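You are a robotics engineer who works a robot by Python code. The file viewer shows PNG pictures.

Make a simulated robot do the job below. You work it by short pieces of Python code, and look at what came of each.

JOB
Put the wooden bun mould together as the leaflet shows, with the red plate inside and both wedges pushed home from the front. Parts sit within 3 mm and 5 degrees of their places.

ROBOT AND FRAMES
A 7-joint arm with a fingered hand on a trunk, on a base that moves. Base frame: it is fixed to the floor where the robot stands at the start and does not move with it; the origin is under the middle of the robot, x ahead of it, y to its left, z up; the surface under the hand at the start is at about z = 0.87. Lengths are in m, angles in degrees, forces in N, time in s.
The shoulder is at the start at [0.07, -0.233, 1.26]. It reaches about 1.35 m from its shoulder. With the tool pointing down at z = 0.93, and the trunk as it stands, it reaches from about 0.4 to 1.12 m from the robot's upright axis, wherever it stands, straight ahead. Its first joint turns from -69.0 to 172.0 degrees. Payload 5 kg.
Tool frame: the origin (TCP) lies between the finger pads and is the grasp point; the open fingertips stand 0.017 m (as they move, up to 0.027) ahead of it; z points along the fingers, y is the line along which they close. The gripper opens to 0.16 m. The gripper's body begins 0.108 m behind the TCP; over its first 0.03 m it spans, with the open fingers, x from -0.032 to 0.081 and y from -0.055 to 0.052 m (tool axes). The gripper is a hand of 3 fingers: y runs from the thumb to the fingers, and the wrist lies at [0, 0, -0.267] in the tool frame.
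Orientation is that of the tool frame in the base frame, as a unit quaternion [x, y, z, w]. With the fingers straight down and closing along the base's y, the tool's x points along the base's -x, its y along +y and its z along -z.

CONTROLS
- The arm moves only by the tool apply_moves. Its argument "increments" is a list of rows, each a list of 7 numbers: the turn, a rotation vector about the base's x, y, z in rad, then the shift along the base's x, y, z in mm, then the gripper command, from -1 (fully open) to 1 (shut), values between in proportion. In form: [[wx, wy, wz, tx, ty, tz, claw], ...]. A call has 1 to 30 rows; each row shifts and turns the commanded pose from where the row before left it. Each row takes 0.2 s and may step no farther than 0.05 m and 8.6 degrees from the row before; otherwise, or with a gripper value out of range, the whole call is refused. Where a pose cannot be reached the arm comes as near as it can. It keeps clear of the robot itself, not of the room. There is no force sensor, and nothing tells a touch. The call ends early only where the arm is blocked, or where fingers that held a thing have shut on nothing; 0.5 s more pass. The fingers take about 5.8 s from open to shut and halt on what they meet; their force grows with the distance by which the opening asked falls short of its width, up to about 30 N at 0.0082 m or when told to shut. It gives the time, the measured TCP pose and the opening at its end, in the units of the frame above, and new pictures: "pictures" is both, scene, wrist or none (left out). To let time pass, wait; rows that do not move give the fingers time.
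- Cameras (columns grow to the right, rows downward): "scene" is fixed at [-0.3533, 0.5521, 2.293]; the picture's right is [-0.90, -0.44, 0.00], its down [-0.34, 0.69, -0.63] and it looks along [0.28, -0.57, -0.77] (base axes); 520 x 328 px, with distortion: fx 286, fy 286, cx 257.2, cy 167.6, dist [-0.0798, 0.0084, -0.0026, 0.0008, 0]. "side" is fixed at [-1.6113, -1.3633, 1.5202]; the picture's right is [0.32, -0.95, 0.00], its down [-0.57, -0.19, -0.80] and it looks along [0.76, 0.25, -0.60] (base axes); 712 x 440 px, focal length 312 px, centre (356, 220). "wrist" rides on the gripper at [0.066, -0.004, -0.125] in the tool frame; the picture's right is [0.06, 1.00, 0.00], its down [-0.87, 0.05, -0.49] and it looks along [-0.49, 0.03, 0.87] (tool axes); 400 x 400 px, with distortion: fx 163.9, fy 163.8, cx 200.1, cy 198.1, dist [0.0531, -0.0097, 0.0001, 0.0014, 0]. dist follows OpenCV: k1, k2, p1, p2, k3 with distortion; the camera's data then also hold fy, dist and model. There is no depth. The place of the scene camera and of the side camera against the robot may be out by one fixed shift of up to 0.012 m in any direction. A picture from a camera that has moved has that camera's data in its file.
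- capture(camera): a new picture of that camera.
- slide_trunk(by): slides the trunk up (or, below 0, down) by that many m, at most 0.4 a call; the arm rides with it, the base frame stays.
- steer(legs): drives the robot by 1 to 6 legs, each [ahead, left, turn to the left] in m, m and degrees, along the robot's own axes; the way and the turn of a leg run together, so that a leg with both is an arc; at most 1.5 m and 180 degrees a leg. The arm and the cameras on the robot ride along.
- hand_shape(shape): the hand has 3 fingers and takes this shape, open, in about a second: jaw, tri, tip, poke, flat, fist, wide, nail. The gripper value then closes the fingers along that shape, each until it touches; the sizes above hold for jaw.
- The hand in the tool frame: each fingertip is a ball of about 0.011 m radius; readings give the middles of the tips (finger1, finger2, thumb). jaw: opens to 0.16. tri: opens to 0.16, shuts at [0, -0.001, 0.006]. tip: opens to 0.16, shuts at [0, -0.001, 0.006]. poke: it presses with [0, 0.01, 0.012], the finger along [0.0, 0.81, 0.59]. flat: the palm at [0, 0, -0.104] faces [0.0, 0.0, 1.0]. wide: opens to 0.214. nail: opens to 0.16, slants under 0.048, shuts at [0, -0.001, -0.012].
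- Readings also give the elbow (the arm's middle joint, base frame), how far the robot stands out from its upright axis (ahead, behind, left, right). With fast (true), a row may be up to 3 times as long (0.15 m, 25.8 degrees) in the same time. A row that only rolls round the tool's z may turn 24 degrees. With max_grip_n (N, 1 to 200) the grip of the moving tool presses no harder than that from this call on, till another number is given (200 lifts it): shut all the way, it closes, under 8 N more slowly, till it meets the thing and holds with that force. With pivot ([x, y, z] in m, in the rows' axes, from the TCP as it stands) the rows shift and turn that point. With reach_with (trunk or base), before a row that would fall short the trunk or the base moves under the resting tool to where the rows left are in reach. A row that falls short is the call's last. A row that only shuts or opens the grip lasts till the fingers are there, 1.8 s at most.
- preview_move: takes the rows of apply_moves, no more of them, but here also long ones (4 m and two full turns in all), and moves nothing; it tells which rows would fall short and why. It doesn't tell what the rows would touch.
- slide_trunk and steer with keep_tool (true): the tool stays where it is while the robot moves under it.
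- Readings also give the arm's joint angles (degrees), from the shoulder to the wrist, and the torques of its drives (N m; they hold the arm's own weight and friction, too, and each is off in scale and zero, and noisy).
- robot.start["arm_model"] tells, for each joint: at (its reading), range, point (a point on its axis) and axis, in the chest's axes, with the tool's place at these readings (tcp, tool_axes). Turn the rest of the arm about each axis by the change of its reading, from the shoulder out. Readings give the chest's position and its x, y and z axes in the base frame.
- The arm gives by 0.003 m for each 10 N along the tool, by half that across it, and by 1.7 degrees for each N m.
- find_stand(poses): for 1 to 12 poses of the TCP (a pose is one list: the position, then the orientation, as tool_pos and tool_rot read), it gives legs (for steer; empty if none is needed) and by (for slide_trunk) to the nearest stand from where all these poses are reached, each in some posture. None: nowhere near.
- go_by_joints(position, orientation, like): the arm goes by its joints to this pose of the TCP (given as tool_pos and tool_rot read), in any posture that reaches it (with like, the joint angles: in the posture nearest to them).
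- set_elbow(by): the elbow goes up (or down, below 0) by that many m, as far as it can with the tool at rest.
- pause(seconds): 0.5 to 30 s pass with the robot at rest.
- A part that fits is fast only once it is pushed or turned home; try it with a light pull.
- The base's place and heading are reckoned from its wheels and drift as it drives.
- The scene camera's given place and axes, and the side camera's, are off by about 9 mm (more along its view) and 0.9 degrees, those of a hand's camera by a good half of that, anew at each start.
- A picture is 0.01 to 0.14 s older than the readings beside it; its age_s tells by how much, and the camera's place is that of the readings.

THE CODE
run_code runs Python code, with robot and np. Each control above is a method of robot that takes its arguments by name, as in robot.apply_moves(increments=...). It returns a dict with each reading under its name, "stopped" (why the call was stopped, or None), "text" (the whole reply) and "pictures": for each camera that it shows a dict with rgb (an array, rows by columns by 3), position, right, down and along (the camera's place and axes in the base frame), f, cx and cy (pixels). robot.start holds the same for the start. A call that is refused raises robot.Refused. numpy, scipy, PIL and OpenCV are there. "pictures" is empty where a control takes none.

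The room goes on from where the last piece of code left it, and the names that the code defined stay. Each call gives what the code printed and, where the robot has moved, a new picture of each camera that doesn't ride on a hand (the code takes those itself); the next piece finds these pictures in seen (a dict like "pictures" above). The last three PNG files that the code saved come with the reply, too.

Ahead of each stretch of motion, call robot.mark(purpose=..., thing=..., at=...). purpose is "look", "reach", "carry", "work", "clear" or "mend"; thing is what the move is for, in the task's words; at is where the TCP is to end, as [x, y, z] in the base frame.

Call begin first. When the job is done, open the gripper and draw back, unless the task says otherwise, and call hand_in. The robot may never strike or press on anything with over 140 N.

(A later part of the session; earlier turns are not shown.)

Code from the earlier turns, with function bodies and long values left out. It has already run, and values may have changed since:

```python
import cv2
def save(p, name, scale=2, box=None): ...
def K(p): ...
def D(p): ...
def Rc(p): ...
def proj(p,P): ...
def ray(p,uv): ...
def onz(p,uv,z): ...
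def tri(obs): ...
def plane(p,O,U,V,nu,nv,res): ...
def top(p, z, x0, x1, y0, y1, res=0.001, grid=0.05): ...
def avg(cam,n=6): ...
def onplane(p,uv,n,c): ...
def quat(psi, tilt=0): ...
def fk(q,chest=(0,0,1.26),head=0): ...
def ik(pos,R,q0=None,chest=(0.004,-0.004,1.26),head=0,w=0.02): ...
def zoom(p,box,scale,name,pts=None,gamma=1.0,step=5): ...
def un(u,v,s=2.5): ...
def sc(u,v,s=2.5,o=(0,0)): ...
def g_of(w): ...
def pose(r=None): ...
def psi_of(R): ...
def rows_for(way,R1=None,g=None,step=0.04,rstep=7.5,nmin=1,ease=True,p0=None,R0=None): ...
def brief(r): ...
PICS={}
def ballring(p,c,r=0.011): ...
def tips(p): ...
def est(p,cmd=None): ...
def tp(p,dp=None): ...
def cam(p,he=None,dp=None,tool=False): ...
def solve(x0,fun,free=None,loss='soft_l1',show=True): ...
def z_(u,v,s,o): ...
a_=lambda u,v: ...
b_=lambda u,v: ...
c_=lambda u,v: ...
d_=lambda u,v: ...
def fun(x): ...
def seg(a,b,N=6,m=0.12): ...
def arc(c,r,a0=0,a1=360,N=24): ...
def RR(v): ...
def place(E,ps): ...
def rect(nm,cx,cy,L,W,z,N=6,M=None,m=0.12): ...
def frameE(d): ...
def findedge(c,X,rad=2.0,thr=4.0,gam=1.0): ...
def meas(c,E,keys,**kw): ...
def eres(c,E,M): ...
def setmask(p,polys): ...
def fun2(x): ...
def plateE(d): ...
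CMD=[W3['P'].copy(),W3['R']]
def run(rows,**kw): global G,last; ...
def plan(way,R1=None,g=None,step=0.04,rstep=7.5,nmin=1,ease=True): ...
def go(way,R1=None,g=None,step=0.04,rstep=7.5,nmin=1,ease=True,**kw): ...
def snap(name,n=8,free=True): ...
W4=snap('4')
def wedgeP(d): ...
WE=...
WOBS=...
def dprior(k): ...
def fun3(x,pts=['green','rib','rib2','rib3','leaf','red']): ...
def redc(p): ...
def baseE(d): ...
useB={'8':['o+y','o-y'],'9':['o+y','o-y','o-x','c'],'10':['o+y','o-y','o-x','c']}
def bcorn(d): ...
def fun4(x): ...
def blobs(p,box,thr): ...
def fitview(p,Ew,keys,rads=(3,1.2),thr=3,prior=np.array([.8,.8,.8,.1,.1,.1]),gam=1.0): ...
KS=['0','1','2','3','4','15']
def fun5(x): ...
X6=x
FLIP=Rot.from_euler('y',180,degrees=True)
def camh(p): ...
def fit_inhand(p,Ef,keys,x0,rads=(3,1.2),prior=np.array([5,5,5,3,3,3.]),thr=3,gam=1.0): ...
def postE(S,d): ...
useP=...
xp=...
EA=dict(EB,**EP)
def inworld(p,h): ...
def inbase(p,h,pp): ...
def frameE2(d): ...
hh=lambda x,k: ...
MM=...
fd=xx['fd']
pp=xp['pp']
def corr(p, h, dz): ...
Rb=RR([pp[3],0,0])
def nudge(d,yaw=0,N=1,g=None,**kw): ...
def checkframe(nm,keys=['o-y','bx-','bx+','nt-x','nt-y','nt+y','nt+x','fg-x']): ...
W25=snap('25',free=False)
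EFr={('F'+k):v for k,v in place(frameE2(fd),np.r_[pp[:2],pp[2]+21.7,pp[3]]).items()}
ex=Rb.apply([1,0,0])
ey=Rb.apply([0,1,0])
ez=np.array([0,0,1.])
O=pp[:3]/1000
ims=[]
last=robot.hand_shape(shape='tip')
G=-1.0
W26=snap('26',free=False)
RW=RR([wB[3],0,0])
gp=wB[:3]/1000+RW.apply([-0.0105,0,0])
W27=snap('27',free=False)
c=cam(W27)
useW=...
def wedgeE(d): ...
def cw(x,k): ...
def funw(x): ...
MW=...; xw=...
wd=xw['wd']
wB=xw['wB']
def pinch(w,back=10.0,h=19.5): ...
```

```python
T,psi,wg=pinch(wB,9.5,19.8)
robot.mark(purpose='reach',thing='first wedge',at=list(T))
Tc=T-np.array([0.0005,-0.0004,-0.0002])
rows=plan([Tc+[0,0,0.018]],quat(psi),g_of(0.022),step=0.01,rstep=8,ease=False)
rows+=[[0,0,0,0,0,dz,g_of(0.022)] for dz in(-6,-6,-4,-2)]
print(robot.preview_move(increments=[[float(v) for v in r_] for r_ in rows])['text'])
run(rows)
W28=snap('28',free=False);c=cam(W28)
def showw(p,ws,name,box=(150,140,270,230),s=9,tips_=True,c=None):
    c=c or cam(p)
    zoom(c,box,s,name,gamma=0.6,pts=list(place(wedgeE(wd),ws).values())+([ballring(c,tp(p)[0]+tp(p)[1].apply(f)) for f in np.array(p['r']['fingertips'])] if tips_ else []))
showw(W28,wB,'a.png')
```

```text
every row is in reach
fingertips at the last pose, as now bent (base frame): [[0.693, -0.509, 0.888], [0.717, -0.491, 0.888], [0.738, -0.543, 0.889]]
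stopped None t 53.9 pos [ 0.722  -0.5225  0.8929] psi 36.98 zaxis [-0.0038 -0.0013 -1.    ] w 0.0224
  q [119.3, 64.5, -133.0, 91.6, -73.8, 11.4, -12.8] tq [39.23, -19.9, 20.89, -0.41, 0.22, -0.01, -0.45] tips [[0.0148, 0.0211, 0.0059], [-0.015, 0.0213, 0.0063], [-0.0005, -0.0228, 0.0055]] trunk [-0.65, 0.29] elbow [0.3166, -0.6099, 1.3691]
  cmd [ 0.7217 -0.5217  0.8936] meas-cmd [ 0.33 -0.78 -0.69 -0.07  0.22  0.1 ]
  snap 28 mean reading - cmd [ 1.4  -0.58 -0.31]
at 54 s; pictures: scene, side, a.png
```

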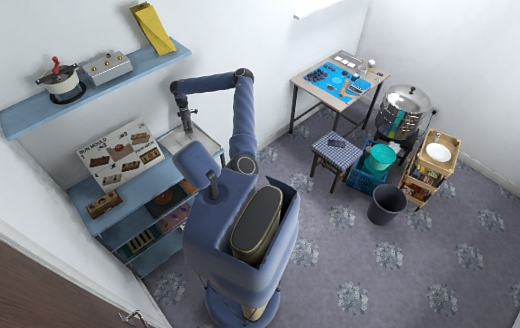

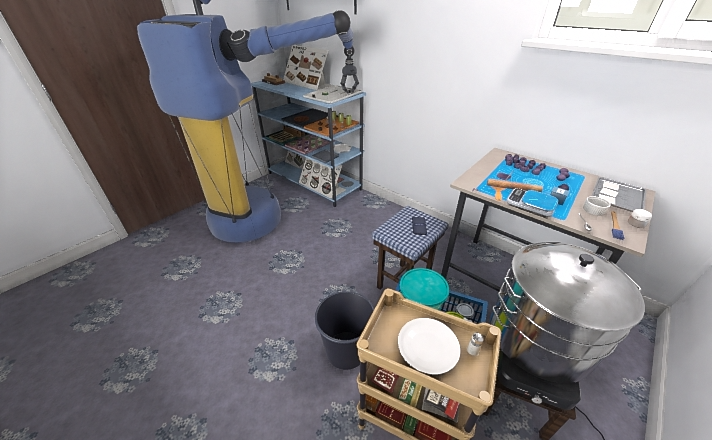

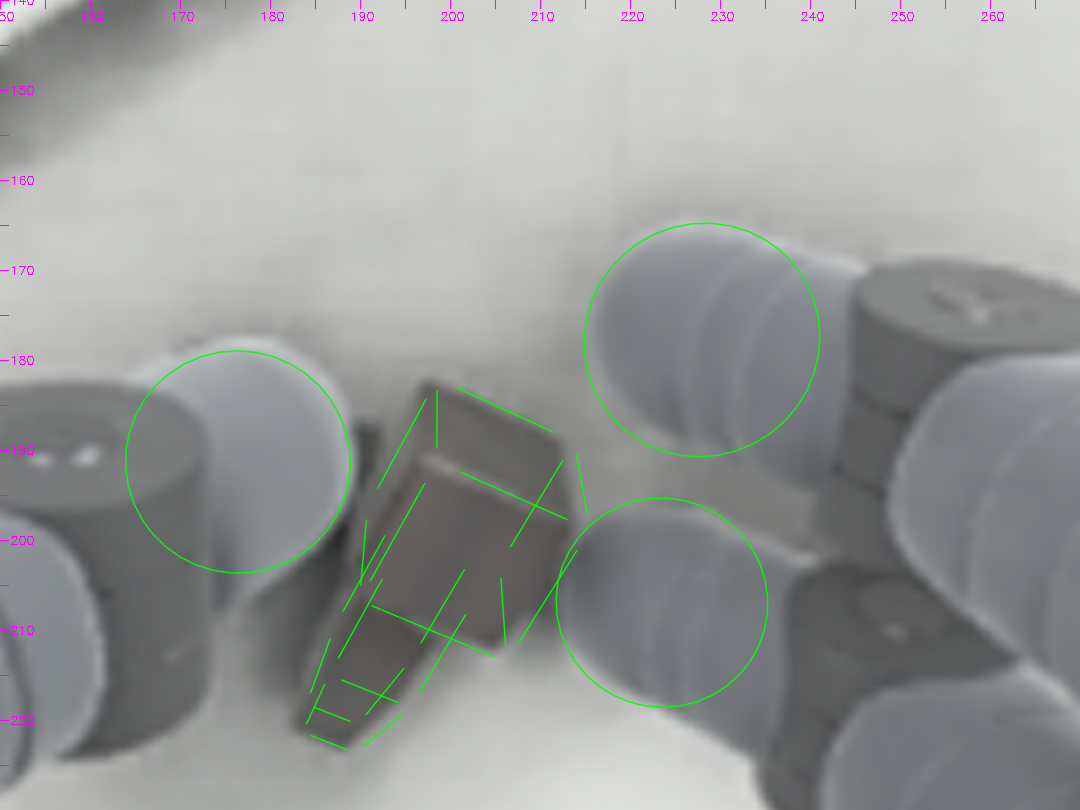

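```python
WK=['gbl-gbr','hbl-gbl','hbl-hfl','hfL','gbr-gfr','r0r-s0r','sr-tr','tl-tr','sl-tl','rl-sl']
def tohand(p,ws):
    P,R=tp(p);Rh=R*FLIP.inv();Rw=RR(list(ws[3:])+[0,0]) if len(ws)==4 else RR(ws[3:])
    return np.r_[Rh.inv().apply(ws[:3]-P*1000),(Rh.inv()*Rw).as_euler('ZYX',degrees=True)]
h28=fit_inhand(W28,wedgeE(wd),WK,tohand(W28,wB),rads=(2,1.2),prior=np.array([2,2,0.5,3,.2,.2]),thr=2)
run([[0,0,0,0,0,0,g_of(0.004)]],max_grip_n=20)
W29=snap('29',free=False)
h29=fit_inhand(W29,wedgeE(wd),WK,h28,rads=(3,1.2),prior=np.array([2,3,0.5,5,1,1]),thr=2)
a=zoom(camh(W29),(165,165,235,230),8,None,gamma=0.6,pts=list(place(wedgeE(wd),h29).values()))
b=zoom(camh(W29),(165,165,235,230),8,None,gamma=0.6);save(np.hstack([a,b]),'a.png',1)
```

```text
rms 0.68 71
  h [ 15.66  -4.02 -19.53 -23.35  -0.3   -0.04] +- [0.26 0.08 0.39 0.31 0.22 0.22]
stopped None t 55.2 pos [ 0.7223 -0.5214  0.8932] psi 36.98 zaxis [-0.0038 -0.0013 -1.    ] w 0.0105
  q [119.3, 64.5, -132.9, 91.7, -73.7, 11.3, -12.7] tq [37.23, -18.5, 20.7, -0.63, -0.03, 0.34, -0.41] tips [[0.0145, 0.0026, 0.0005], [-0.0151, 0.0166, 0.0073], [0.0001, -0.0127, 0.0033]] trunk [-0.65, 0.29] elbow [0.3132, -0.6087, 1.3695]
  cmd [ 0.7217 -0.5217  0.8936] meas-cmd [ 0.63  0.32 -0.39 -0.07  0.22  0.1 ]
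  snap 29 mean reading - cmd [ 0.92  0.03 -0.17]
rms 1.32 59
  h [ 14.89  -3.88 -19.14 -26.76  -1.37  -4.05] +- [0.42 0.26 0.58 0.55 0.59 1.36]
at 55 s; pictures: scene, side, a.png
```

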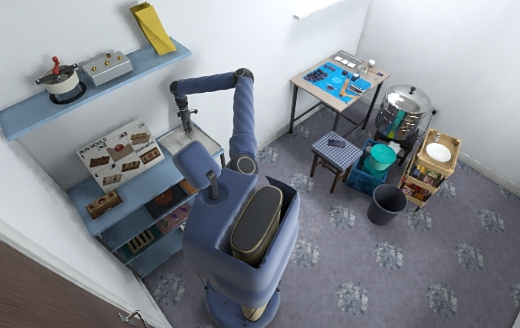

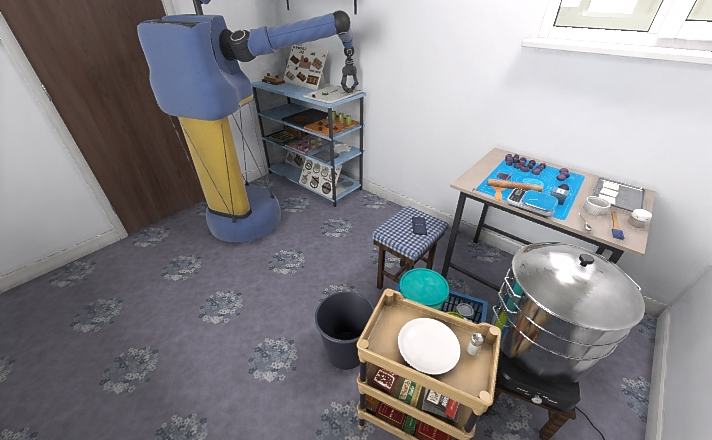

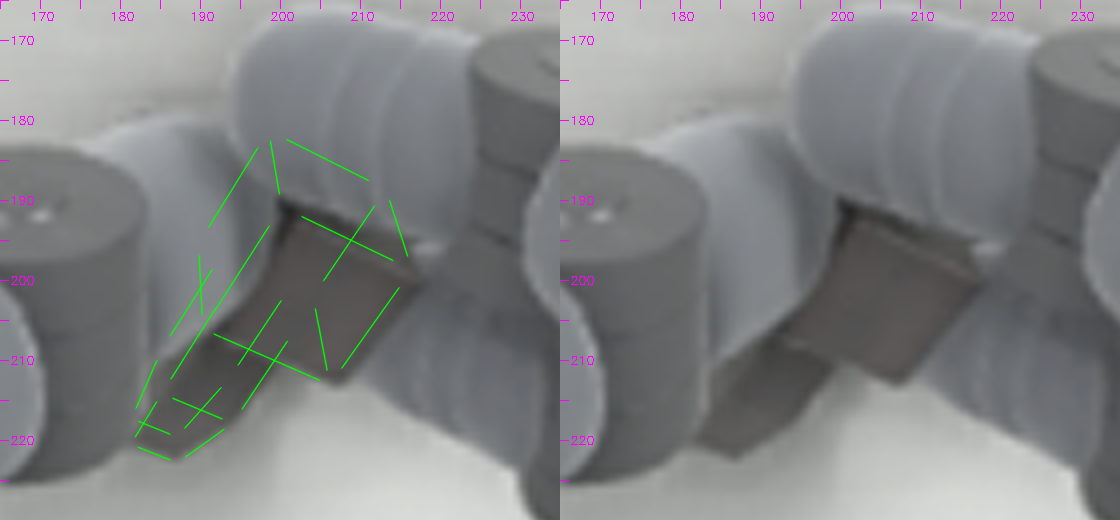

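```python
WK2=['hbl-hbr','hbl-hfl','hfl-hfr','sr-tr','tl-tr','sl-tl','rl-sl','rr-sr']
h29=fit_inhand(W29,wedgeE(wd),WK2,np.array([15.3,-3,-19.3,-29,0,-3]),rads=(1.5,1.0),prior=np.array([2,3,0.5,5,2,4]),thr=1.5)
robot.mark(purpose='carry',thing='first wedge',at=[0.76,0.165,0.94])
go([CMD[0]+[0,0,0.02],CMD[0]+[-0.012,0.03,0.05]],quat(32),step=0.012)
W30=snap('30',n=16,free=False)
h30=fit_inhand(W30,wedgeE(wd),WK2,h29,rads=(1.5,1.0),prior=np.array([2,3,1,5,3,4]),thr=1.5)
def showh(p,h,name,box=(175,182,225,228),s=12):
    a=zoom(camh(p),box,s,None,gamma=0.55,pts=[v for k,v in place(wedgeE(wd),h).items() if k in WK2+['r0r-s0r','s0r-t0r','hfr-gfr']])
    b=zoom(camh(p),box,s,None,gamma=0.55);save(np.hstack([a,b]),name,1)
showh(W29,h29,'a.png');showh(W30,h30,'b.png')
```

```text
rms 0.78 58
  h [ 15.59  -3.02 -19.27 -30.04  -1.13  -5.67] +- [0.41 0.37 0.48 0.6  0.45 1.93]
stopped None t 57.0 pos [ 0.7088 -0.4902  0.9427] psi 32.27 zaxis [ 0.0014  0.0025 -1.    ] w 0.0093
  q [123.6, 65.2, -131.2, 96.5, -78.3, 11.8, -4.6] tq [36.33, -19.5, 22.26, -3.34, -0.03, 0.14, -0.48] tips [[0.0145, 0.0026, 0.0005], [-0.0151, 0.0166, 0.0073], [0.0001, -0.0127, 0.0033]] trunk [-0.65, 0.29] elbow [0.301, -0.6138, 1.3829]
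  cmd [ 0.7097 -0.4917  0.9436] meas-cmd [-0.87  1.52 -0.89  0.14 -0.08  0.27]
  snap 30 mean reading - cmd [ 0.02  1.1  -0.86]
rms 0.64 59
  h [ 14.94  -3.34 -19.33 -28.68  -0.61  -8.44] +- [0.66 0.33 0.85 0.6  0.5  1.65]
at 57 s; pictures: scene, side, a.png, b.png
```

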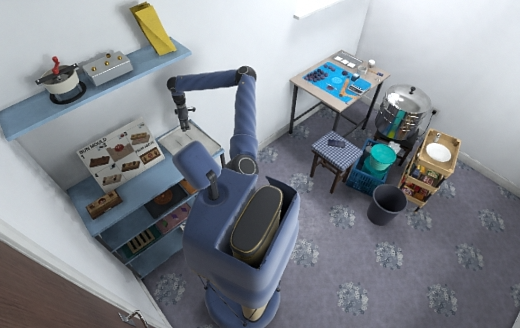

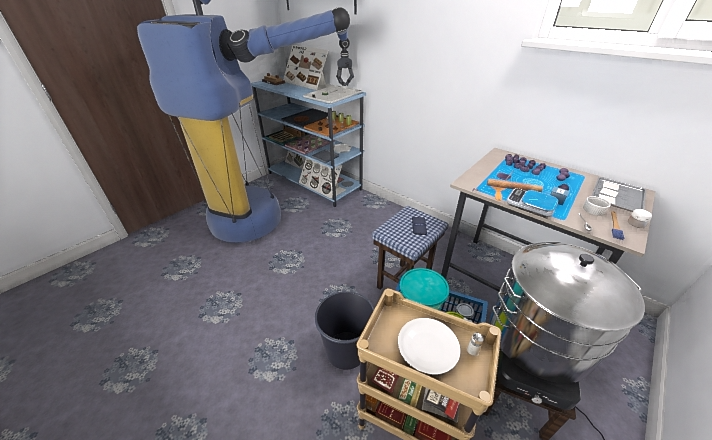

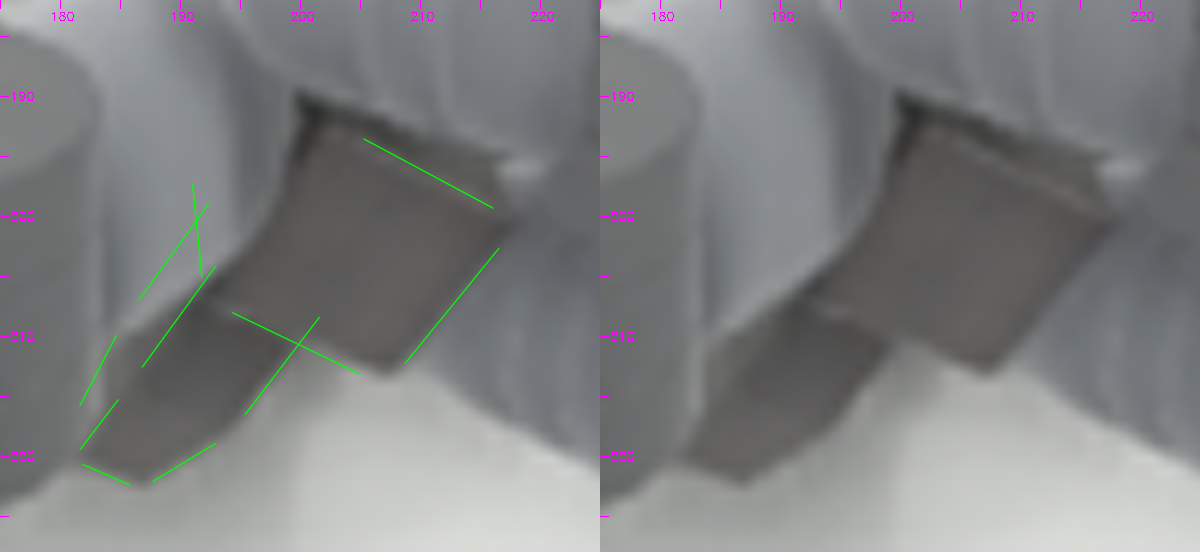

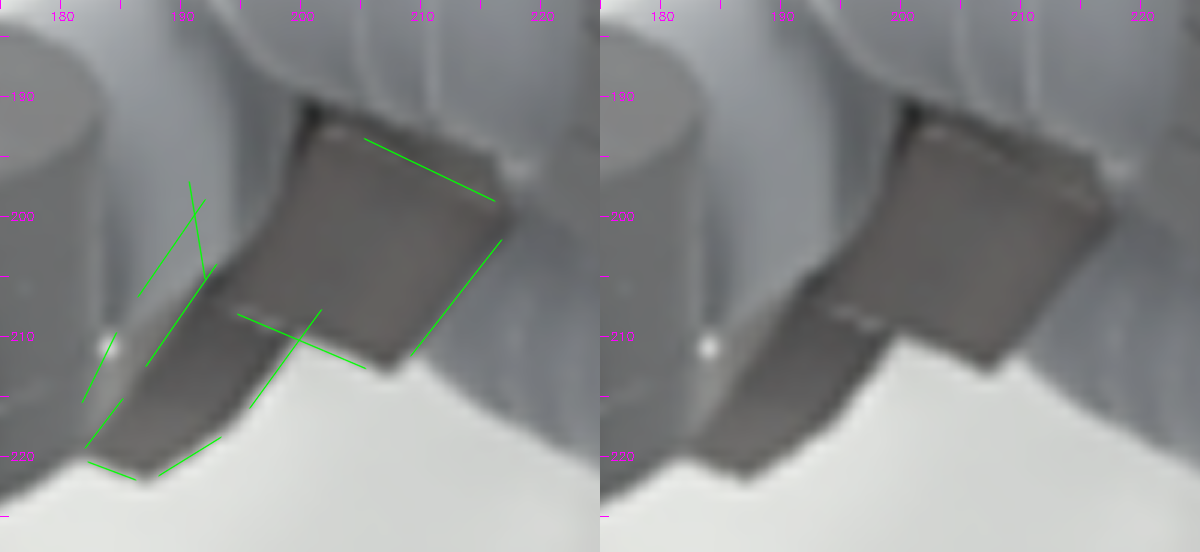

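```python
ZF=21.7;S_=59.55
def wtarget(h,side,gap,dz,dx=0,pitch=0):
    # tool pose that puts the wedge's head front 'gap' mm before the post's face, dz over the frame
    Rw=RR([pp[3]-90,pitch,0]);Pw=pp[:3]+Rb.apply([side*S_+dx,8+gap,ZF+dz])
    Rh=Rw*RR(h[3:]).inv();return (Pw-Rh.apply(h[:3]))/1000,Rh*FLIP
hB=h30.copy()
hB=fit_inhand(W30,wedgeE(wd),WK2,np.array([15.2,-3.2,-19.4,-28.7,-0.5,-7]),rads=(1.0,),prior=np.array([2,3,0.7,5,3,1.5]),thr=1.5)
Pn,Rn=wtarget(hB,-1,38,5);print(Pn,psi_of(Rn),Rn.apply([0,0,1]))
robot.mark(purpose='carry',thing='first wedge',at=list(Pn))
go([[0.665,-0.28,0.975],[0.69,-0.03,0.98],Pn+ey*0.012-ex*0.03+[0,0,0.025],Pn],Rn,step=0.038)
W31=snap('31',n=16,free=False);c=cam(W31)
save(np.rot90(W31['rgb'],2),'c.png',2.5)
zoom(c,(130,160,330,290),6,'a.png',gamma=0.6,pts=[v for k,v in EA.items() if k[:2] in('o+','o-','Fo','Fc','nt','ft')])
showh(W31,hB,'b.png',box=(160,182,225,260),s=9)
```

```text
rms 0.63 59
  h [ 14.99  -3.24 -19.36 -28.74  -0.58  -7.89] +- [0.5  0.26 0.64 0.54 0.45 1.29]
[0.74987122 0.16646846 0.94026538] 6.63618054989429 [ 0.04184603  0.13107169 -0.99048933]
stopped None t 61.6 pos [0.7496 0.167  0.9404] psi 6.69 zaxis [ 0.0422  0.1285 -0.9908] w 0.0075
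  q [107.9, 19.4, -110.4, 102.5, -64.7, 11.7, 76.9] tq [54.04, 2.23, 20.91, -2.5, 0.36, 0.16, -0.31] tips [[0.015, 0.0044, 0.0034], [-0.015, 0.0157, 0.006], [-0.0007, -0.0159, 0.0047]] trunk [-0.65, 0.29] elbow [0.5902, -0.2654, 1.4171]
  cmd [0.7499 0.1665 0.9403] meas-cmd [-0.27  0.53  0.13 -0.15 -0.03  0.05]
  snap 31 mean reading - cmd [-0.16  0.23 -0.42]
at 62 s; pictures: scene, side, c.png, a.png, b.png
```

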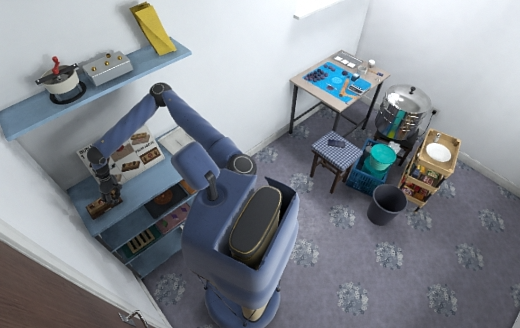

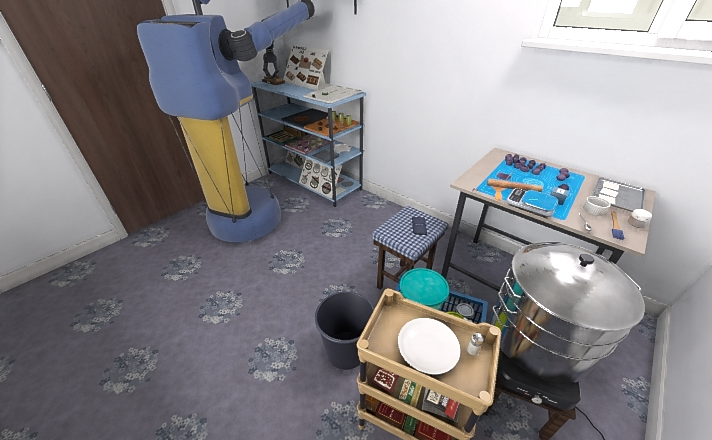

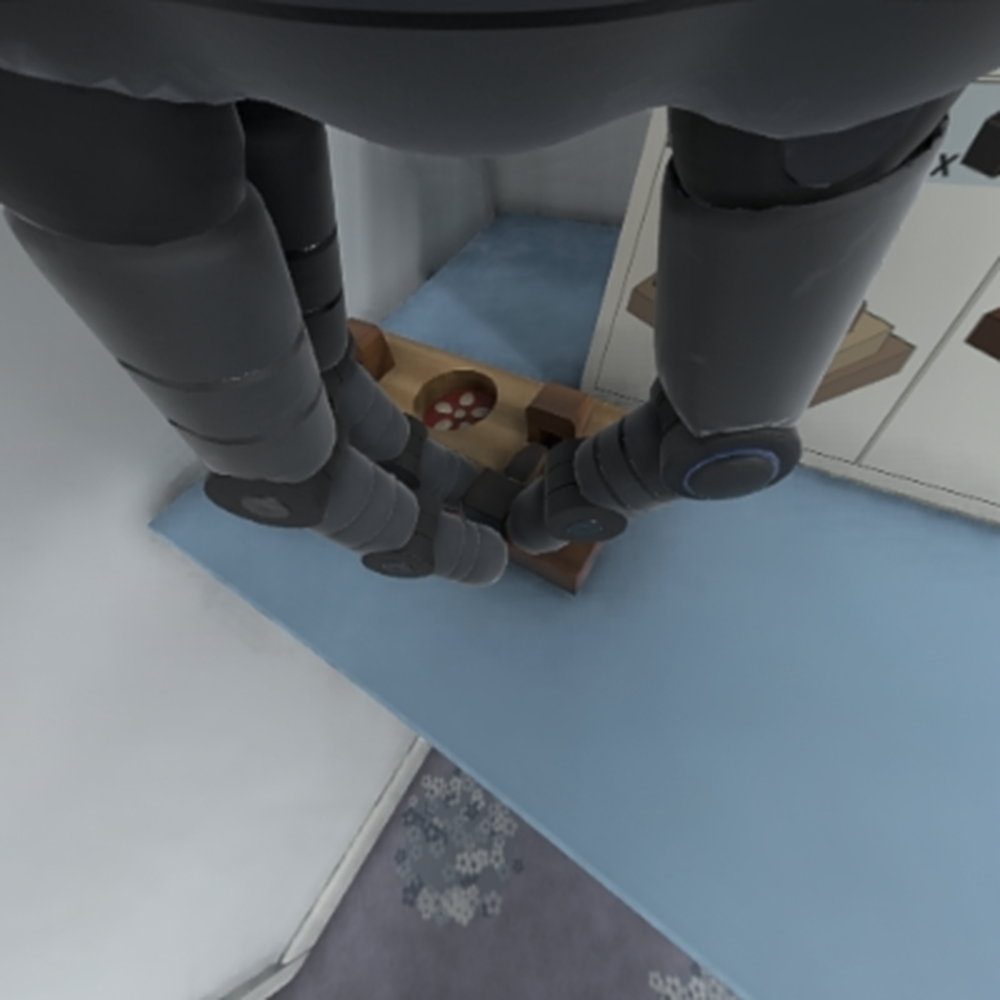

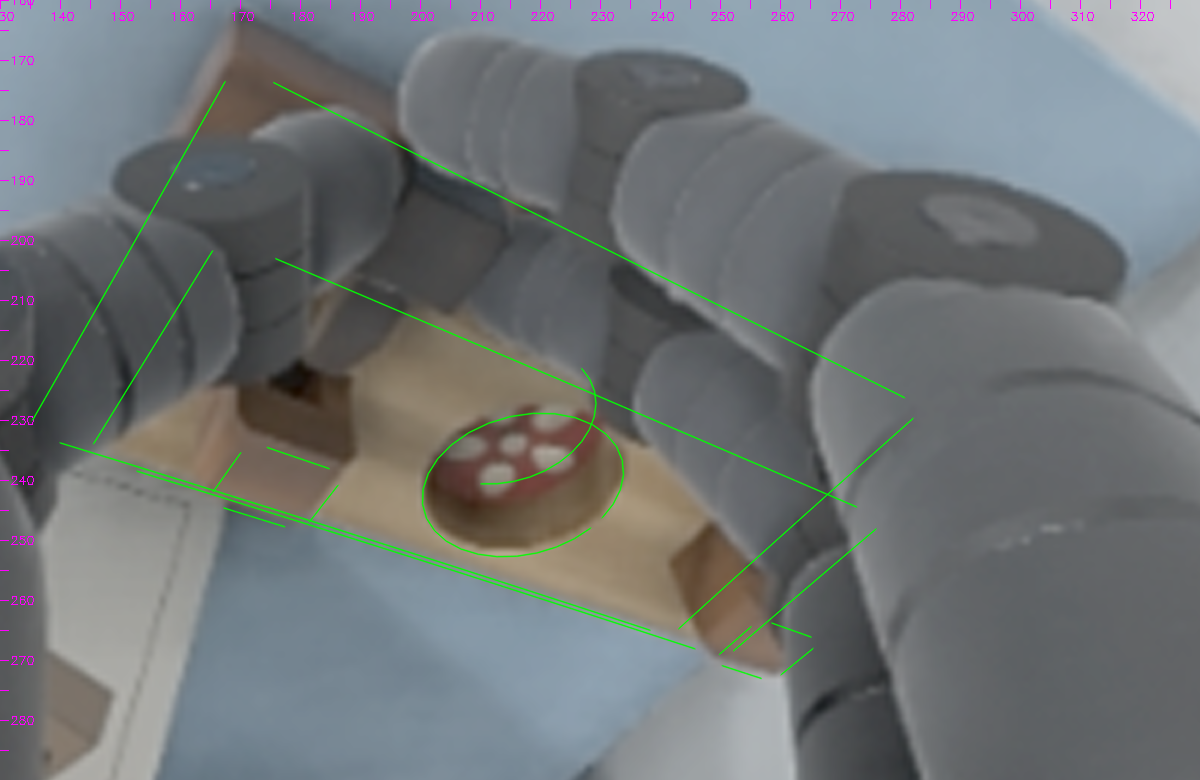

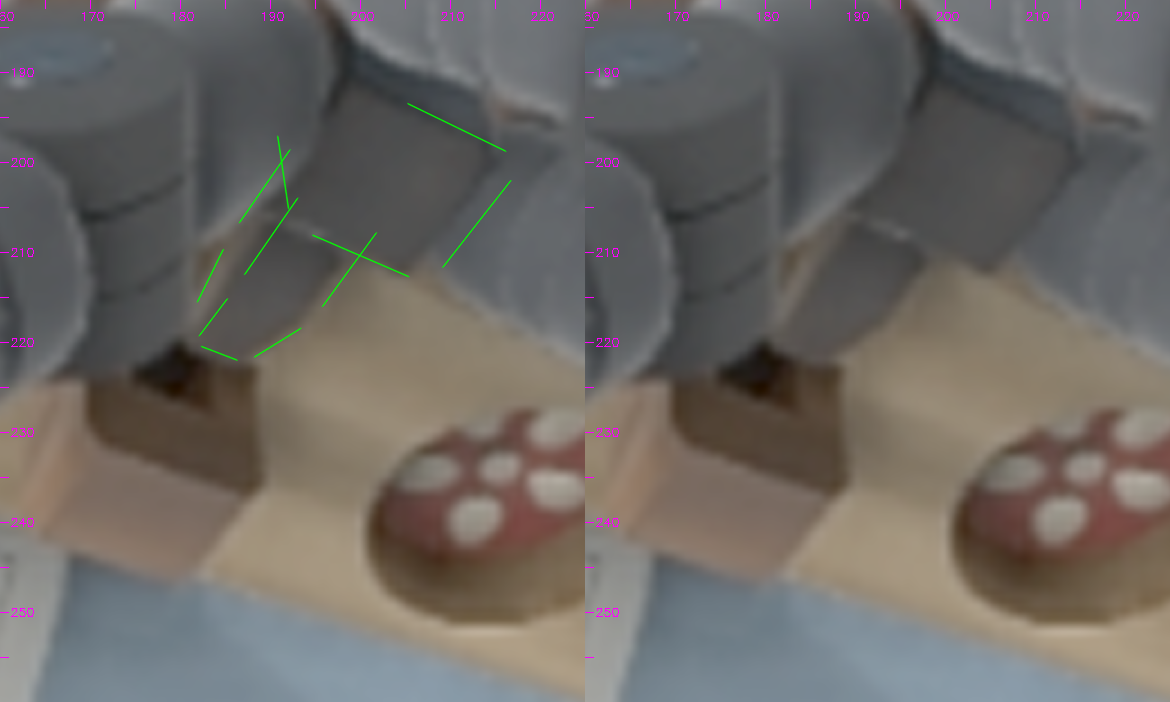

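```python
handW=[[(100,175),(170,178),(196,176),(196,163),(330,163),(330,330),(262,330),(259,272),(257,258),(247,246),(233,234),(224,226),(208,215),(200,215),(192,222),(183,224),(168,226),(145,237),(140,260),(100,260)]]
def fitwedge(p,h0,keys=None,roll=None,rads=(2.5,1.0),prior=np.array([2,3,0.8,4,2,2.5])):
    h0=h0.copy()
    if roll is not None: h0[5]=roll
    m=p.pop('mask',None)
    h=fit_inhand(p,wedgeE(wd),keys or WK2,h0,rads=rads,prior=prior,thr=1.0)
    if m is not None:p['mask']=m
    return h
def wrel(p,h,side):
    P,R=inworld(p,h);o=Rb.inv().apply(P*1000-pp[:3])-[side*S_,8,ZF];tip=Rb.inv().apply(P*1000+R.apply([28,0,0])-pp[:3])-[side*S_,8,ZF]
    e=(RR([pp[3]-90,0,0]).inv()*R).as_euler('ZYX',degrees=True)
    print('wedge head front (left, gap, up)',o.round(2),'tip',tip.round(2),'yaw pitch roll',e.round(2));return o,tip,e
setmask(W31,handW)
VK=['Fo-y','Fc','nt+y','nt-y','nt-x','nc+x','nv+1+1','nv-1+1','fv-1-1']
M=fitview(W31,EA,VK,rads=(2,1.0),thr=1.5,prior=np.array([1,1,.8,.12,.12,.2]))
h31=fitwedge(W31,hB+[0,-0.8,0,1,0,0],roll=-2.5,keys=WK2+['hbr-hfr','r0r-s0r','s0r-t0r'])
wrel(W31,h31,-1);print((tp(W31)[0]-CMD[0])*1000)
def showall(p,h,M,name,box=(160,182,240,260),s=7.5,wk=None):
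    P,R=inworld(p,h);ws=np.r_[P*1000,R.as_euler('ZYX',degrees=True)]
    a=zoom(cam(p),box,s,None,gamma=0.55,pts=[v for k,v in place(wedgeE(wd),ws).items() if k in (wk or WK2+['r0r-s0r','s0r-t0r','hbr-hfr'])]+[EA[k] for k in M])
    b=zoom(cam(p),box,s,None,gamma=0.55);save(np.hstack([a,b]),name,1)
showall(W31,h31,M,'a.png')
```

```text
rms 0.6 82
  d [ 2.57  0.59 -0.03 -0.06  0.04 -0.03] +- [0.47 0.19 0.46 0.12 0.11 0.13]
rms 0.88 81
  h [ 15.87  -3.97 -19.51 -28.07  -0.85  -0.97] +- [0.5  0.19 0.67 0.49 0.42 0.84]
wedge head front (left, gap, up) [ 1.42 34.94  4.34] tip [1.74 6.94 4.54] yaw pitch roll [ 0.66 -0.39  6.75]
[ 2.40942267  0.81417312 -0.45543063]
at 62 s; pictures: a.png
```

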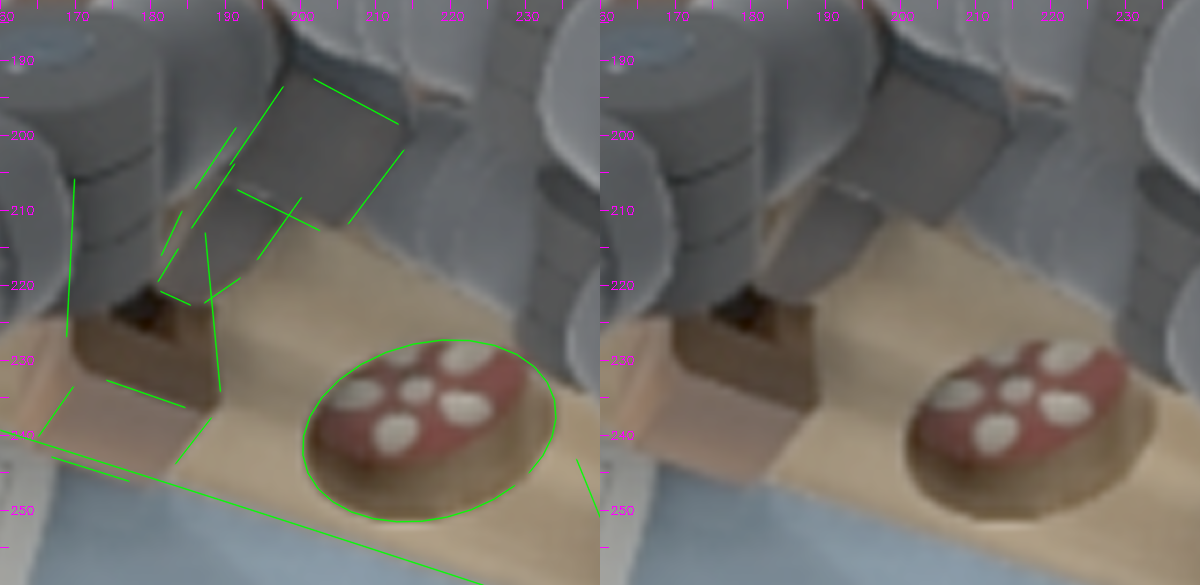

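```python
def mouldE(x):
    S=x['S'][0];d=x['bd']
    E=dict(baseE(np.r_[d[:2],S,d[3],42,23,15]));E.update(postE(S,x['pd']))
    f=x['fd'].copy();f[3]=S
    E.update({'F'+k:v+[x['fo'][0],x['fo'][1],x['fd'][2]] for k,v in frameE(f).items()})
    E['bx-']=seg([-d[0]/2,-d[1]/2+1.5,0],[-d[0]/2,-d[1]/2+4.5,0],3,0);E['bx+']=seg([d[0]/2,-d[1]/2+2,0],[d[0]/2,-d[1]/2+6,0],3,0)
    return place(E,x['bp'])
useM={'8':useB['8']+useP['8'],'9':useB['9']+useP['9'],'10':useB['10']+useP['10'],'11':useB['11']+useP['11'],'14':useB['14']+useP['14'],
'19':['o-y','bx-','nt-x','nc-x','nt+y','nt+x','fg-x'],'23':['o-y','bx+','nt-x','nc-x','nt+y','nt-y','ft+y','ft-y','ft+x'],'24':['o-y','o+y','bx+','nt-x','nc-x','nt+y','nt-y','ft+y','ft-y','ft+x','Fc','Fo+y','Fo-y','Fo+x'],
'26':['o+y','o-y','Fo+y','Fo-y','Fo+x','Fc','nt-y','ft-y'],'31':VK}
W26['P']=(W25['P']+W26['P'])/2
for k in('23','24'): setmask(PICS[k],[[(100,172),(166,172),(166,228),(100,228)],[(243,162),(300,162),(300,228),(237,228)]])
LF={'9':(149.5,145.3),'10':(136.3,156.3),'11':z_(137,547,5,(100,50)),'14':z_(168,572,6,(120,70)),'19':z_(258,402,4.4,(90,40)),'26':(320-1061/7,260-302/7)}
x=dict(X6,S=np.array([59.6]),pd=xp['pd'],fo=np.zeros(2),**{'d'+k:PICS[k].get('dp',W25['dp']) for k in useM})
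def fun6(x):
    r=[fun3(x,['green','rib','rib2','rib3','leaf'])];E=mouldE(x)
    for k in useM:
        c=cam(PICS[k],x['he'],x['d'+k]);r.append(x['d'+k]/dprior(k));r.append(eres(c,E,MM[k])/0.5)
        if k in LF: r.append((proj(c,x['leafL']/1000)[0]-LF[k])/0.5)
    r.append([(x['S'][0]-x['fd'][3])*10,x['bd'][2]-60,(x['bp'][2]-895)/1.5,*(x['fo']/0.4)])
    return np.concatenate(r)
E=mouldE(x);MM={k:meas(cam(PICS[k],x['he'],x['d'+k]),E,useM[k],rad=1.2,thr=1.5) for k in useM}
import time;t0=time.time()
X7=solve(x,fun6,show=['he','bp','bd','pd','S','fd','fo','wB','leafL']+['d'+k for k in useM]);print(time.time()-t0)
for k in LF: print(k,(proj(cam(PICS[k],X7['he'],X7['d'+k]),X7['leafL']/1000)[0]-LF[k]).round(2))
```

```text
rms 0.49 1653
  he [ 1.08 -2.67  0.16 -0.32 -0.09  0.07] +- [0.61 0.58 1.28 0.07 0.08 0.15]
  fd [172.07  57.78  21.79  60.01  25.24  17.31  22.01] +- [0.51 0.2  0.16 0.18 0.15 0.14 0.08]
  wB [ 737.92 -514.77  872.92   13.04] +- [0.85 1.1  1.84 0.52]
  bp [831.05 206.34 893.03  68.12] +- [0.5  0.65 1.25 0.16]
  bd [188.59  99.3   60.    27.4 ] +- [0.62 0.32 1.   0.13]
  leafL [882.55 146.98 871.76] +- [1.41 0.75 2.96]
  d8 [-0.09  0.82  0.26  0.03  0.01  0.02] +- [0.45 0.68 0.61 0.1  0.09 0.09]
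  d9 [-0.14  0.07 -0.04 -0.07  0.02 -0.15] +- [0.33 0.32 0.48 0.11 0.09 0.12]
  d10 [ 0.52 -0.91  0.16  0.03  0.01 -0.02] +- [0.3  0.29 0.34 0.08 0.08 0.06]
  d11 [-0.07 -1.17 -0.69  0.01  0.02  0.03] +- [0.3  0.29 0.35 0.07 0.08 0.06]
  d14 [-0.63  0.29  0.34  0.03 -0.01 -0.  ] +- [0.32 0.32 0.41 0.1  0.09 0.07]
  S [60.03] +- [0.19]
  pd [44.43 24.07 15.98 18.87  3.16] +- [0.23 0.14 0.09 0.11 0.21]
  fo [-0.15  0.2 ] +- [0.16 0.08]
  d19 [ 0.15 -0.03  0.08  0.01 -0.02 -0.03] +- [0.37 0.32 0.49 0.09 0.1  0.09]
  d23 [-0.47  0.06 -0.12  0.02 -0.    0.09] +- [0.36 0.31 0.37 0.09 0.09 0.08]
  d24 [-0.51 -0.1   0.44  0.04  0.01 -0.01] +- [0.36 0.31 0.35 0.09 0.08 0.06]
  d26 [ 0.52  0.35 -0.02  0.01 -0.01  0.06] +- [0.52 0.44 0.45 0.09 0.09 0.08]
  d31 [ 1.07  0.04 -0.15 -0.04  0.04 -0.01] +- [0.74 0.42 0.51 0.1  0.1  0.09]
6.973939418792725
9 [-0.03 -0.3 ]
10 [0.12 0.18]
11 [ 0.11 -0.07]
14 [0.01 0.35]
19 [-0.2  -0.53]
26 [0.23 0.14]
at 62 s; pictures: none, as the robot has not moved
```

```python
HE=X7['he'].copy()
for k in KS+list(useM): PICS[k]['dp']=X7['d'+k].copy()
pp=X7['bp'].copy();EA=mouldE(X7);S_=X7['S'][0];ZF=X7['fd'][2];Rb=RR([pp[3],0,0]);ex=Rb.apply([1,0,0]);ey=Rb.apply([0,1,0])
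useW['28']=WK;xw['d28']=np.zeros(6)
def cw(x,k): return cam(PICS[k],dp=x['d'+k]) if 'd'+k in x else cam(PICS[k])
def funw(x):
    E=place(wedgeE(x['wd']),x['wB']);WP=place(wedgeP(x['wd']),x['wB'])
    r=[eres(cw(x,k),E,MW[k])/0.3 for k in useW]+[x['d27']/dprior('27'),x['d28']/dprior('28'),[(x['wB'][2]-873.3)/1]]
    for i,o in WOBS.items(): r.append(((proj(cam(PICS[i]),[WP[k] for k in o])-np.array(list(o.values())))/0.6).ravel())
    r.append((proj(cw(x,'27'),(WP['hbl']+WP['hbr'])/2)[0]-(201.8,173.6))/0.4)
    r.append((proj(cw(x,'27'),X7['rib']/1000)[0]-un(152,571))/0.7)
    return np.concatenate(r)
for it in range(2):
    MW={k:meas(cw(xw,k),place(wedgeE(xw['wd']),xw['wB']),useW[k],rad=[1.8,1.1][it],thr=2) for k in useW}
    xw=solve(xw,funw,show=it==1)
wd=xw['wd'];W28['dp']=xw['d28'];h28=tohand(W28,xw['wB']);print(h28)
WK3=WK2+['hbr-hfr','r0r-s0r','s0r-t0r']
h0=h31.copy();h0[2]=h28[2];h0[4]=0
h31=fitwedge(W31,h0,roll=-2,keys=WK3,rads=(1.0,));wrel(W31,h31,-1)
def wcorr(p,h,side,gap,dz,dx=0):
    Pn,Rn=wtarget(h,side,gap,dz,dx);P,R=tp(p);return CMD[0]+Pn-P,Rn*R.inv()*CMD[1]
Pn,Rn=wcorr(W31,h31,-1,32,1.2);print((Pn-CMD[0])*1000)
robot.mark(purpose='work',thing='first wedge',at=list(wtarget(h31,-1,0,0)[0]))
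go([Pn],Rn,step=0.004,rstep=4)
def checkw(nm,side,h0,keys=VK,mask=handW,**kw):
    p=snap(nm,n=12,free=False);setmask(p,mask)
    M=fitview(p,EA,keys,rads=(2,1.0),thr=1.5,prior=np.array([1,1,.7,.12,.12,.2]))
    h=fitwedge(p,h0,keys=kw.pop('wk',WK3),rads=(1.5,1.0),prior=np.array([2,2,0.4,4,2,2.5]));wrel(p,h,side);print('true-cmd in mould axes',Rb.inv().apply(tp(p)[0]-CMD[0])*1000)
    showall(p,h,M,'a.png',**kw);return p,h
W32,h32=checkw('32',-1,h31)
```

```text
rms 0.78 265
  wd [17.51 16.86 19.52 10.14  9.4  16.22  9.72 28.05  6.98  5.64] +- [0.11 0.14 0.23 0.11 0.32 0.31 0.27 0.16 0.2  0.27]
  wB [ 737.91 -514.75  872.52   13.7 ] +- [0.08 0.28 0.56 0.15]
  d27 [-0.25 -0.13 -0.13 -0.01 -0.01  0.01] +- [0.3  0.37 0.47 0.1  0.1  0.09]
  d28 [-0.17  0.63 -0.1   0.02  0.03  0.02] +- [0.26 0.48 0.48 0.1  0.11 0.1 ]
[ 16.22715637  -3.50906457 -20.58987457 -23.21978883  -0.23177987   0.01401036]
rms 1.1 81
  h [ 16.06  -3.84 -20.34 -27.58  -0.62  -2.51] +- [0.53 0.22 0.69 0.52 0.42 0.92]
wedge head front (left, gap, up) [ 0.44 35.99  5.16] tip [1.   8.   5.27] yaw pitch roll [ 1.15 -0.22  5.23]
[ 4.28620903  0.12469567 -3.36390453]
stopped None t 62.5 pos [0.7548 0.1665 0.937 ] psi 6.06 zaxis [ 0.0072  0.0525 -0.9986] w 0.0074
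  q [108.7, 15.8, -112.0, 99.0, -67.7, 14.8, 77.1] tq [53.44, 4.21, 19.66, -2.96, 0.19, 0.08, -0.36] tips [[0.015, 0.0044, 0.0034], [-0.0149, 0.0158, 0.0077], [-0.0007, -0.0159, 0.0047]] trunk [-0.65, 0.29] elbow [0.5942, -0.231, 1.4229]
  cmd [0.7542 0.1666 0.9369] meas-cmd [ 0.64 -0.09  0.1   0.29 -0.03  0.44]
  snap 32 mean reading - cmd [ 0.77 -0.17 -0.48]
rms 0.65 84
  d [ 0.64  0.25  0.22  0.01  0.01 -0.  ] +- [0.39 0.17 0.41 0.11 0.11 0.12]
rms 0.99 81
  h [ 16.25  -3.46 -20.3  -28.02  -0.69  -1.56] +- [0.32 0.19 0.38 0.48 0.39 0.84]
wedge head front (left, gap, up) [ 0.67 31.53  1.59] tip [0.6  3.53 1.59] yaw pitch roll [-0.16  0.02  1.37]
true-cmd in mould axes [ 0.59922809 -1.27883166 -0.25848419]
at 62 s; pictures: scene, side, a.png
```

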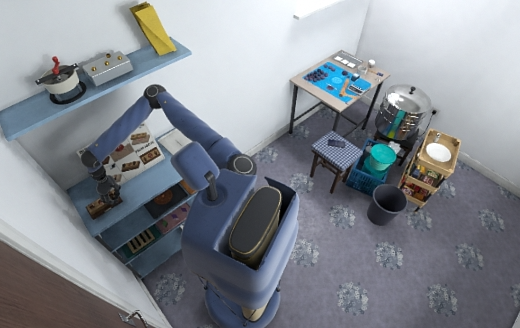

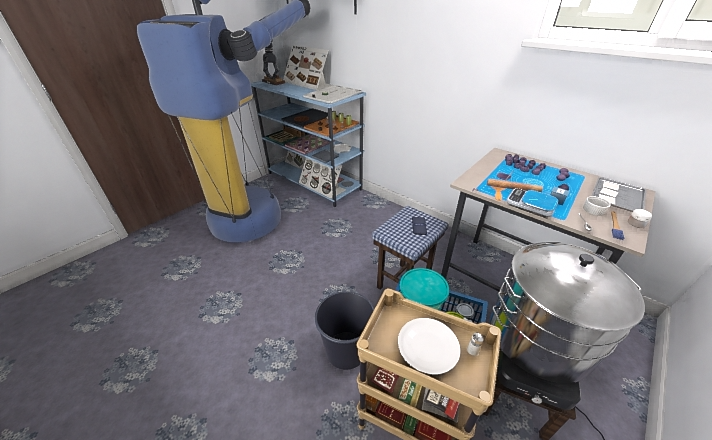

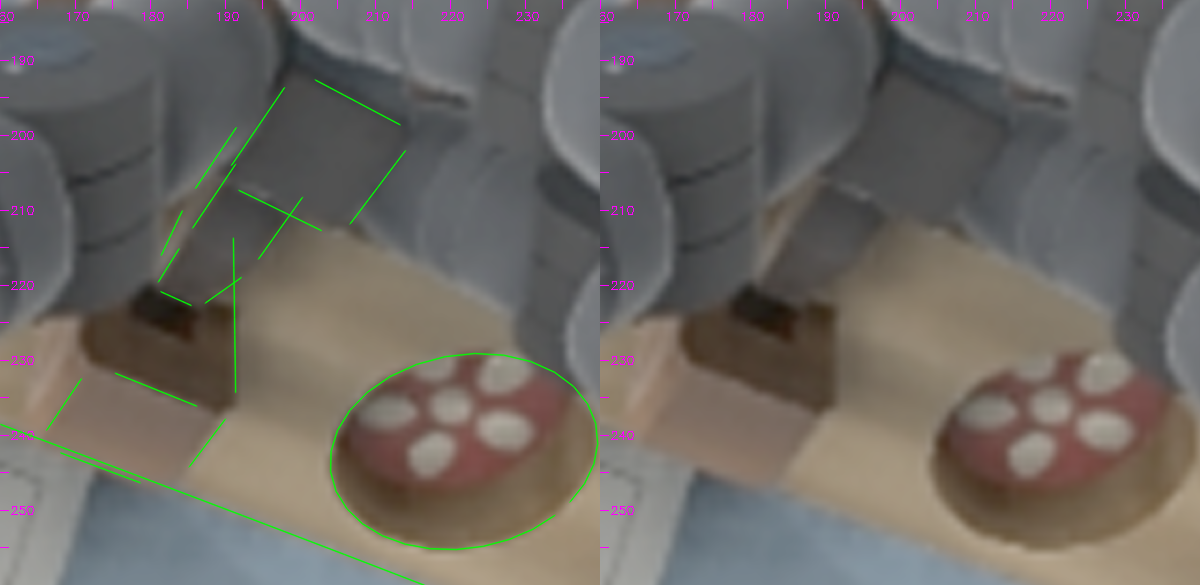

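```python
run([[0,0,0,*Rb.apply(d),G] for d in ([-0.55,-2,-1.0],[0,-3,-0.4],[0,-3,0],[0,-3,0],[0,-3,0],[0,-3,0])])
WKin=['hbl-hbr','hbl-hfl','hfl-hfr','hbr-hfr','rl-sl','rr-sr']
W33,h33=checkw('33',-1,h32,keys=[k for k in VK if k!='nv+1+1'],wk=WKin)
```

```text
stopped None t 64.9 pos [0.7701 0.1603 0.9339] psi 6.06 zaxis [ 0.0093  0.0506 -0.9987] w 0.0074
  q [108.5, 16.0, -112.4, 97.2, -67.8, 15.2, 75.1] tq [54.51, 2.3, 19.21, -2.82, -0.11, 0.3, -0.15] tips [[0.0146, 0.0042, 0.0023], [-0.0149, 0.0158, 0.0077], [-0.0007, -0.0159, 0.0047]] trunk [-0.65, 0.29] elbow [0.595, -0.2337, 1.4183]
  cmd [0.7697 0.1597 0.9355] meas-cmd [ 0.37  0.55 -1.6   0.18 -0.15  0.43]
  snap 33 mean reading - cmd [0.33 0.72 0.22]
rms 0.86 56
  d [-0.06 -0.35 -0.36 -0.09  0.12  0.12] +- [0.5  0.24 0.55 0.15 0.17 0.19]
rms 0.71 46
  h [ 16.1   -3.25 -20.35 -27.7    0.11  -1.48] +- [0.56 0.38 0.38 0.71 1.25 1.15]
wedge head front (left, gap, up) [ 0.05 15.91  0.29] tip [  0.21 -12.09  -0.06] yaw pitch roll [0.34 0.71 1.28]
true-cmd in mould axes [ 0.44369862 -0.11082926 -0.13054079]
at 65 s; pictures: scene, side, a.png
```

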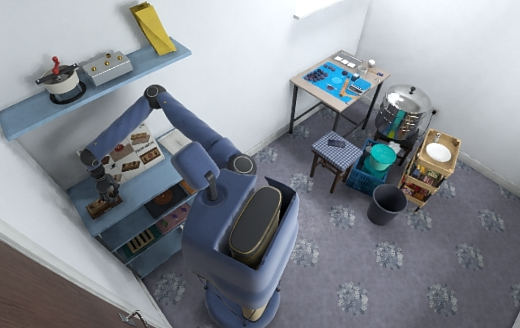

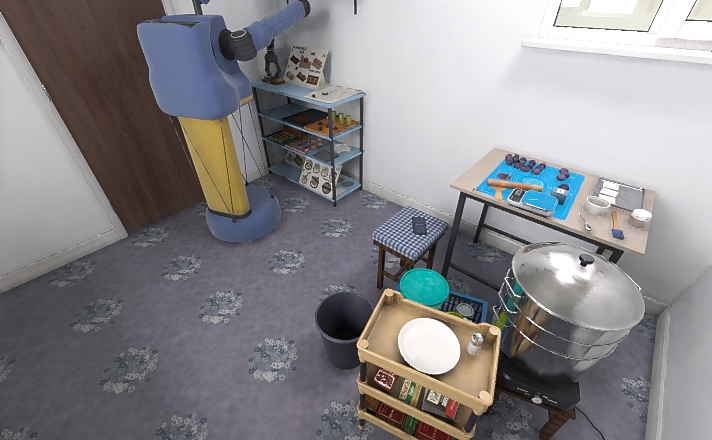

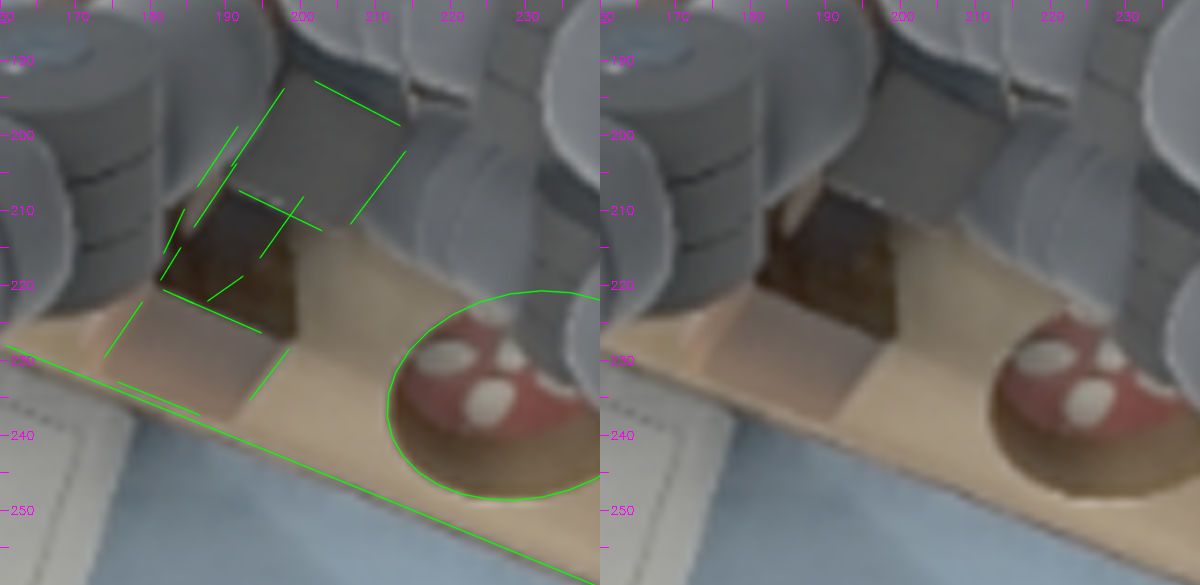

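```python
nudge([0,-12,0],N=4)
VK2=['Fo-y','Fc','nt+y','nt-y','nt-x','nc+x','fv-1-1']
handW2=[[(100,175),(170,178),(196,176),(196,163),(330,163),(330,330),(262,330),(259,272),(257,258),(247,246),(233,234),(224,226),(211,217),(206,212),(192,207),(183,211),(183,224),(168,226),(145,237),(140,260),(100,260)]]
WKh=['hbl-hbr','hbl-hfl','hfl-hfr','hbr-hfr']
W34,h34=checkw('34',-1,h33,keys=VK2,mask=handW2,wk=WKh)
```

```text
stopped None t 66.2 pos [0.7809 0.1556 0.9354] psi 6.06 zaxis [ 0.0073  0.0505 -0.9987] w 0.0075
  q [108.4, 15.9, -112.7, 95.6, -68.0, 15.7, 73.7] tq [54.44, 2.85, 18.0, -0.49, -0.13, -0.48, -0.34] tips [[0.015, 0.0058, 0.0027], [-0.0149, 0.0158, 0.0077], [0.0004, -0.0152, 0.0045]] trunk [-0.65, 0.29] elbow [0.5934, -0.2332, 1.4202]
  cmd [0.7809 0.1553 0.9355] meas-cmd [ 0.04  0.33 -0.1   0.18 -0.04  0.43]
  snap 34 mean reading - cmd [0.29 0.1  0.29]
rms 0.45 49
  d [-0.1   0.26 -0.5  -0.02  0.09 -0.02] +- [0.49 0.2  0.61 0.12 0.14 0.14]
rms 0.82 34
  h [ 15.83  -2.11 -20.29 -26.47   0.96  -0.22] +- [0.68 0.69 0.39 1.32 1.26 1.85]
wedge head front (left, gap, up) [0.85 4.77 0.29] tip [  1.57 -23.21  -0.5 ] yaw pitch roll [1.47 1.63 2.58]
true-cmd in mould axes [ 0.39923609 -0.05231406 -0.20493759]
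at 66 s; pictures: scene, side, a.png
```

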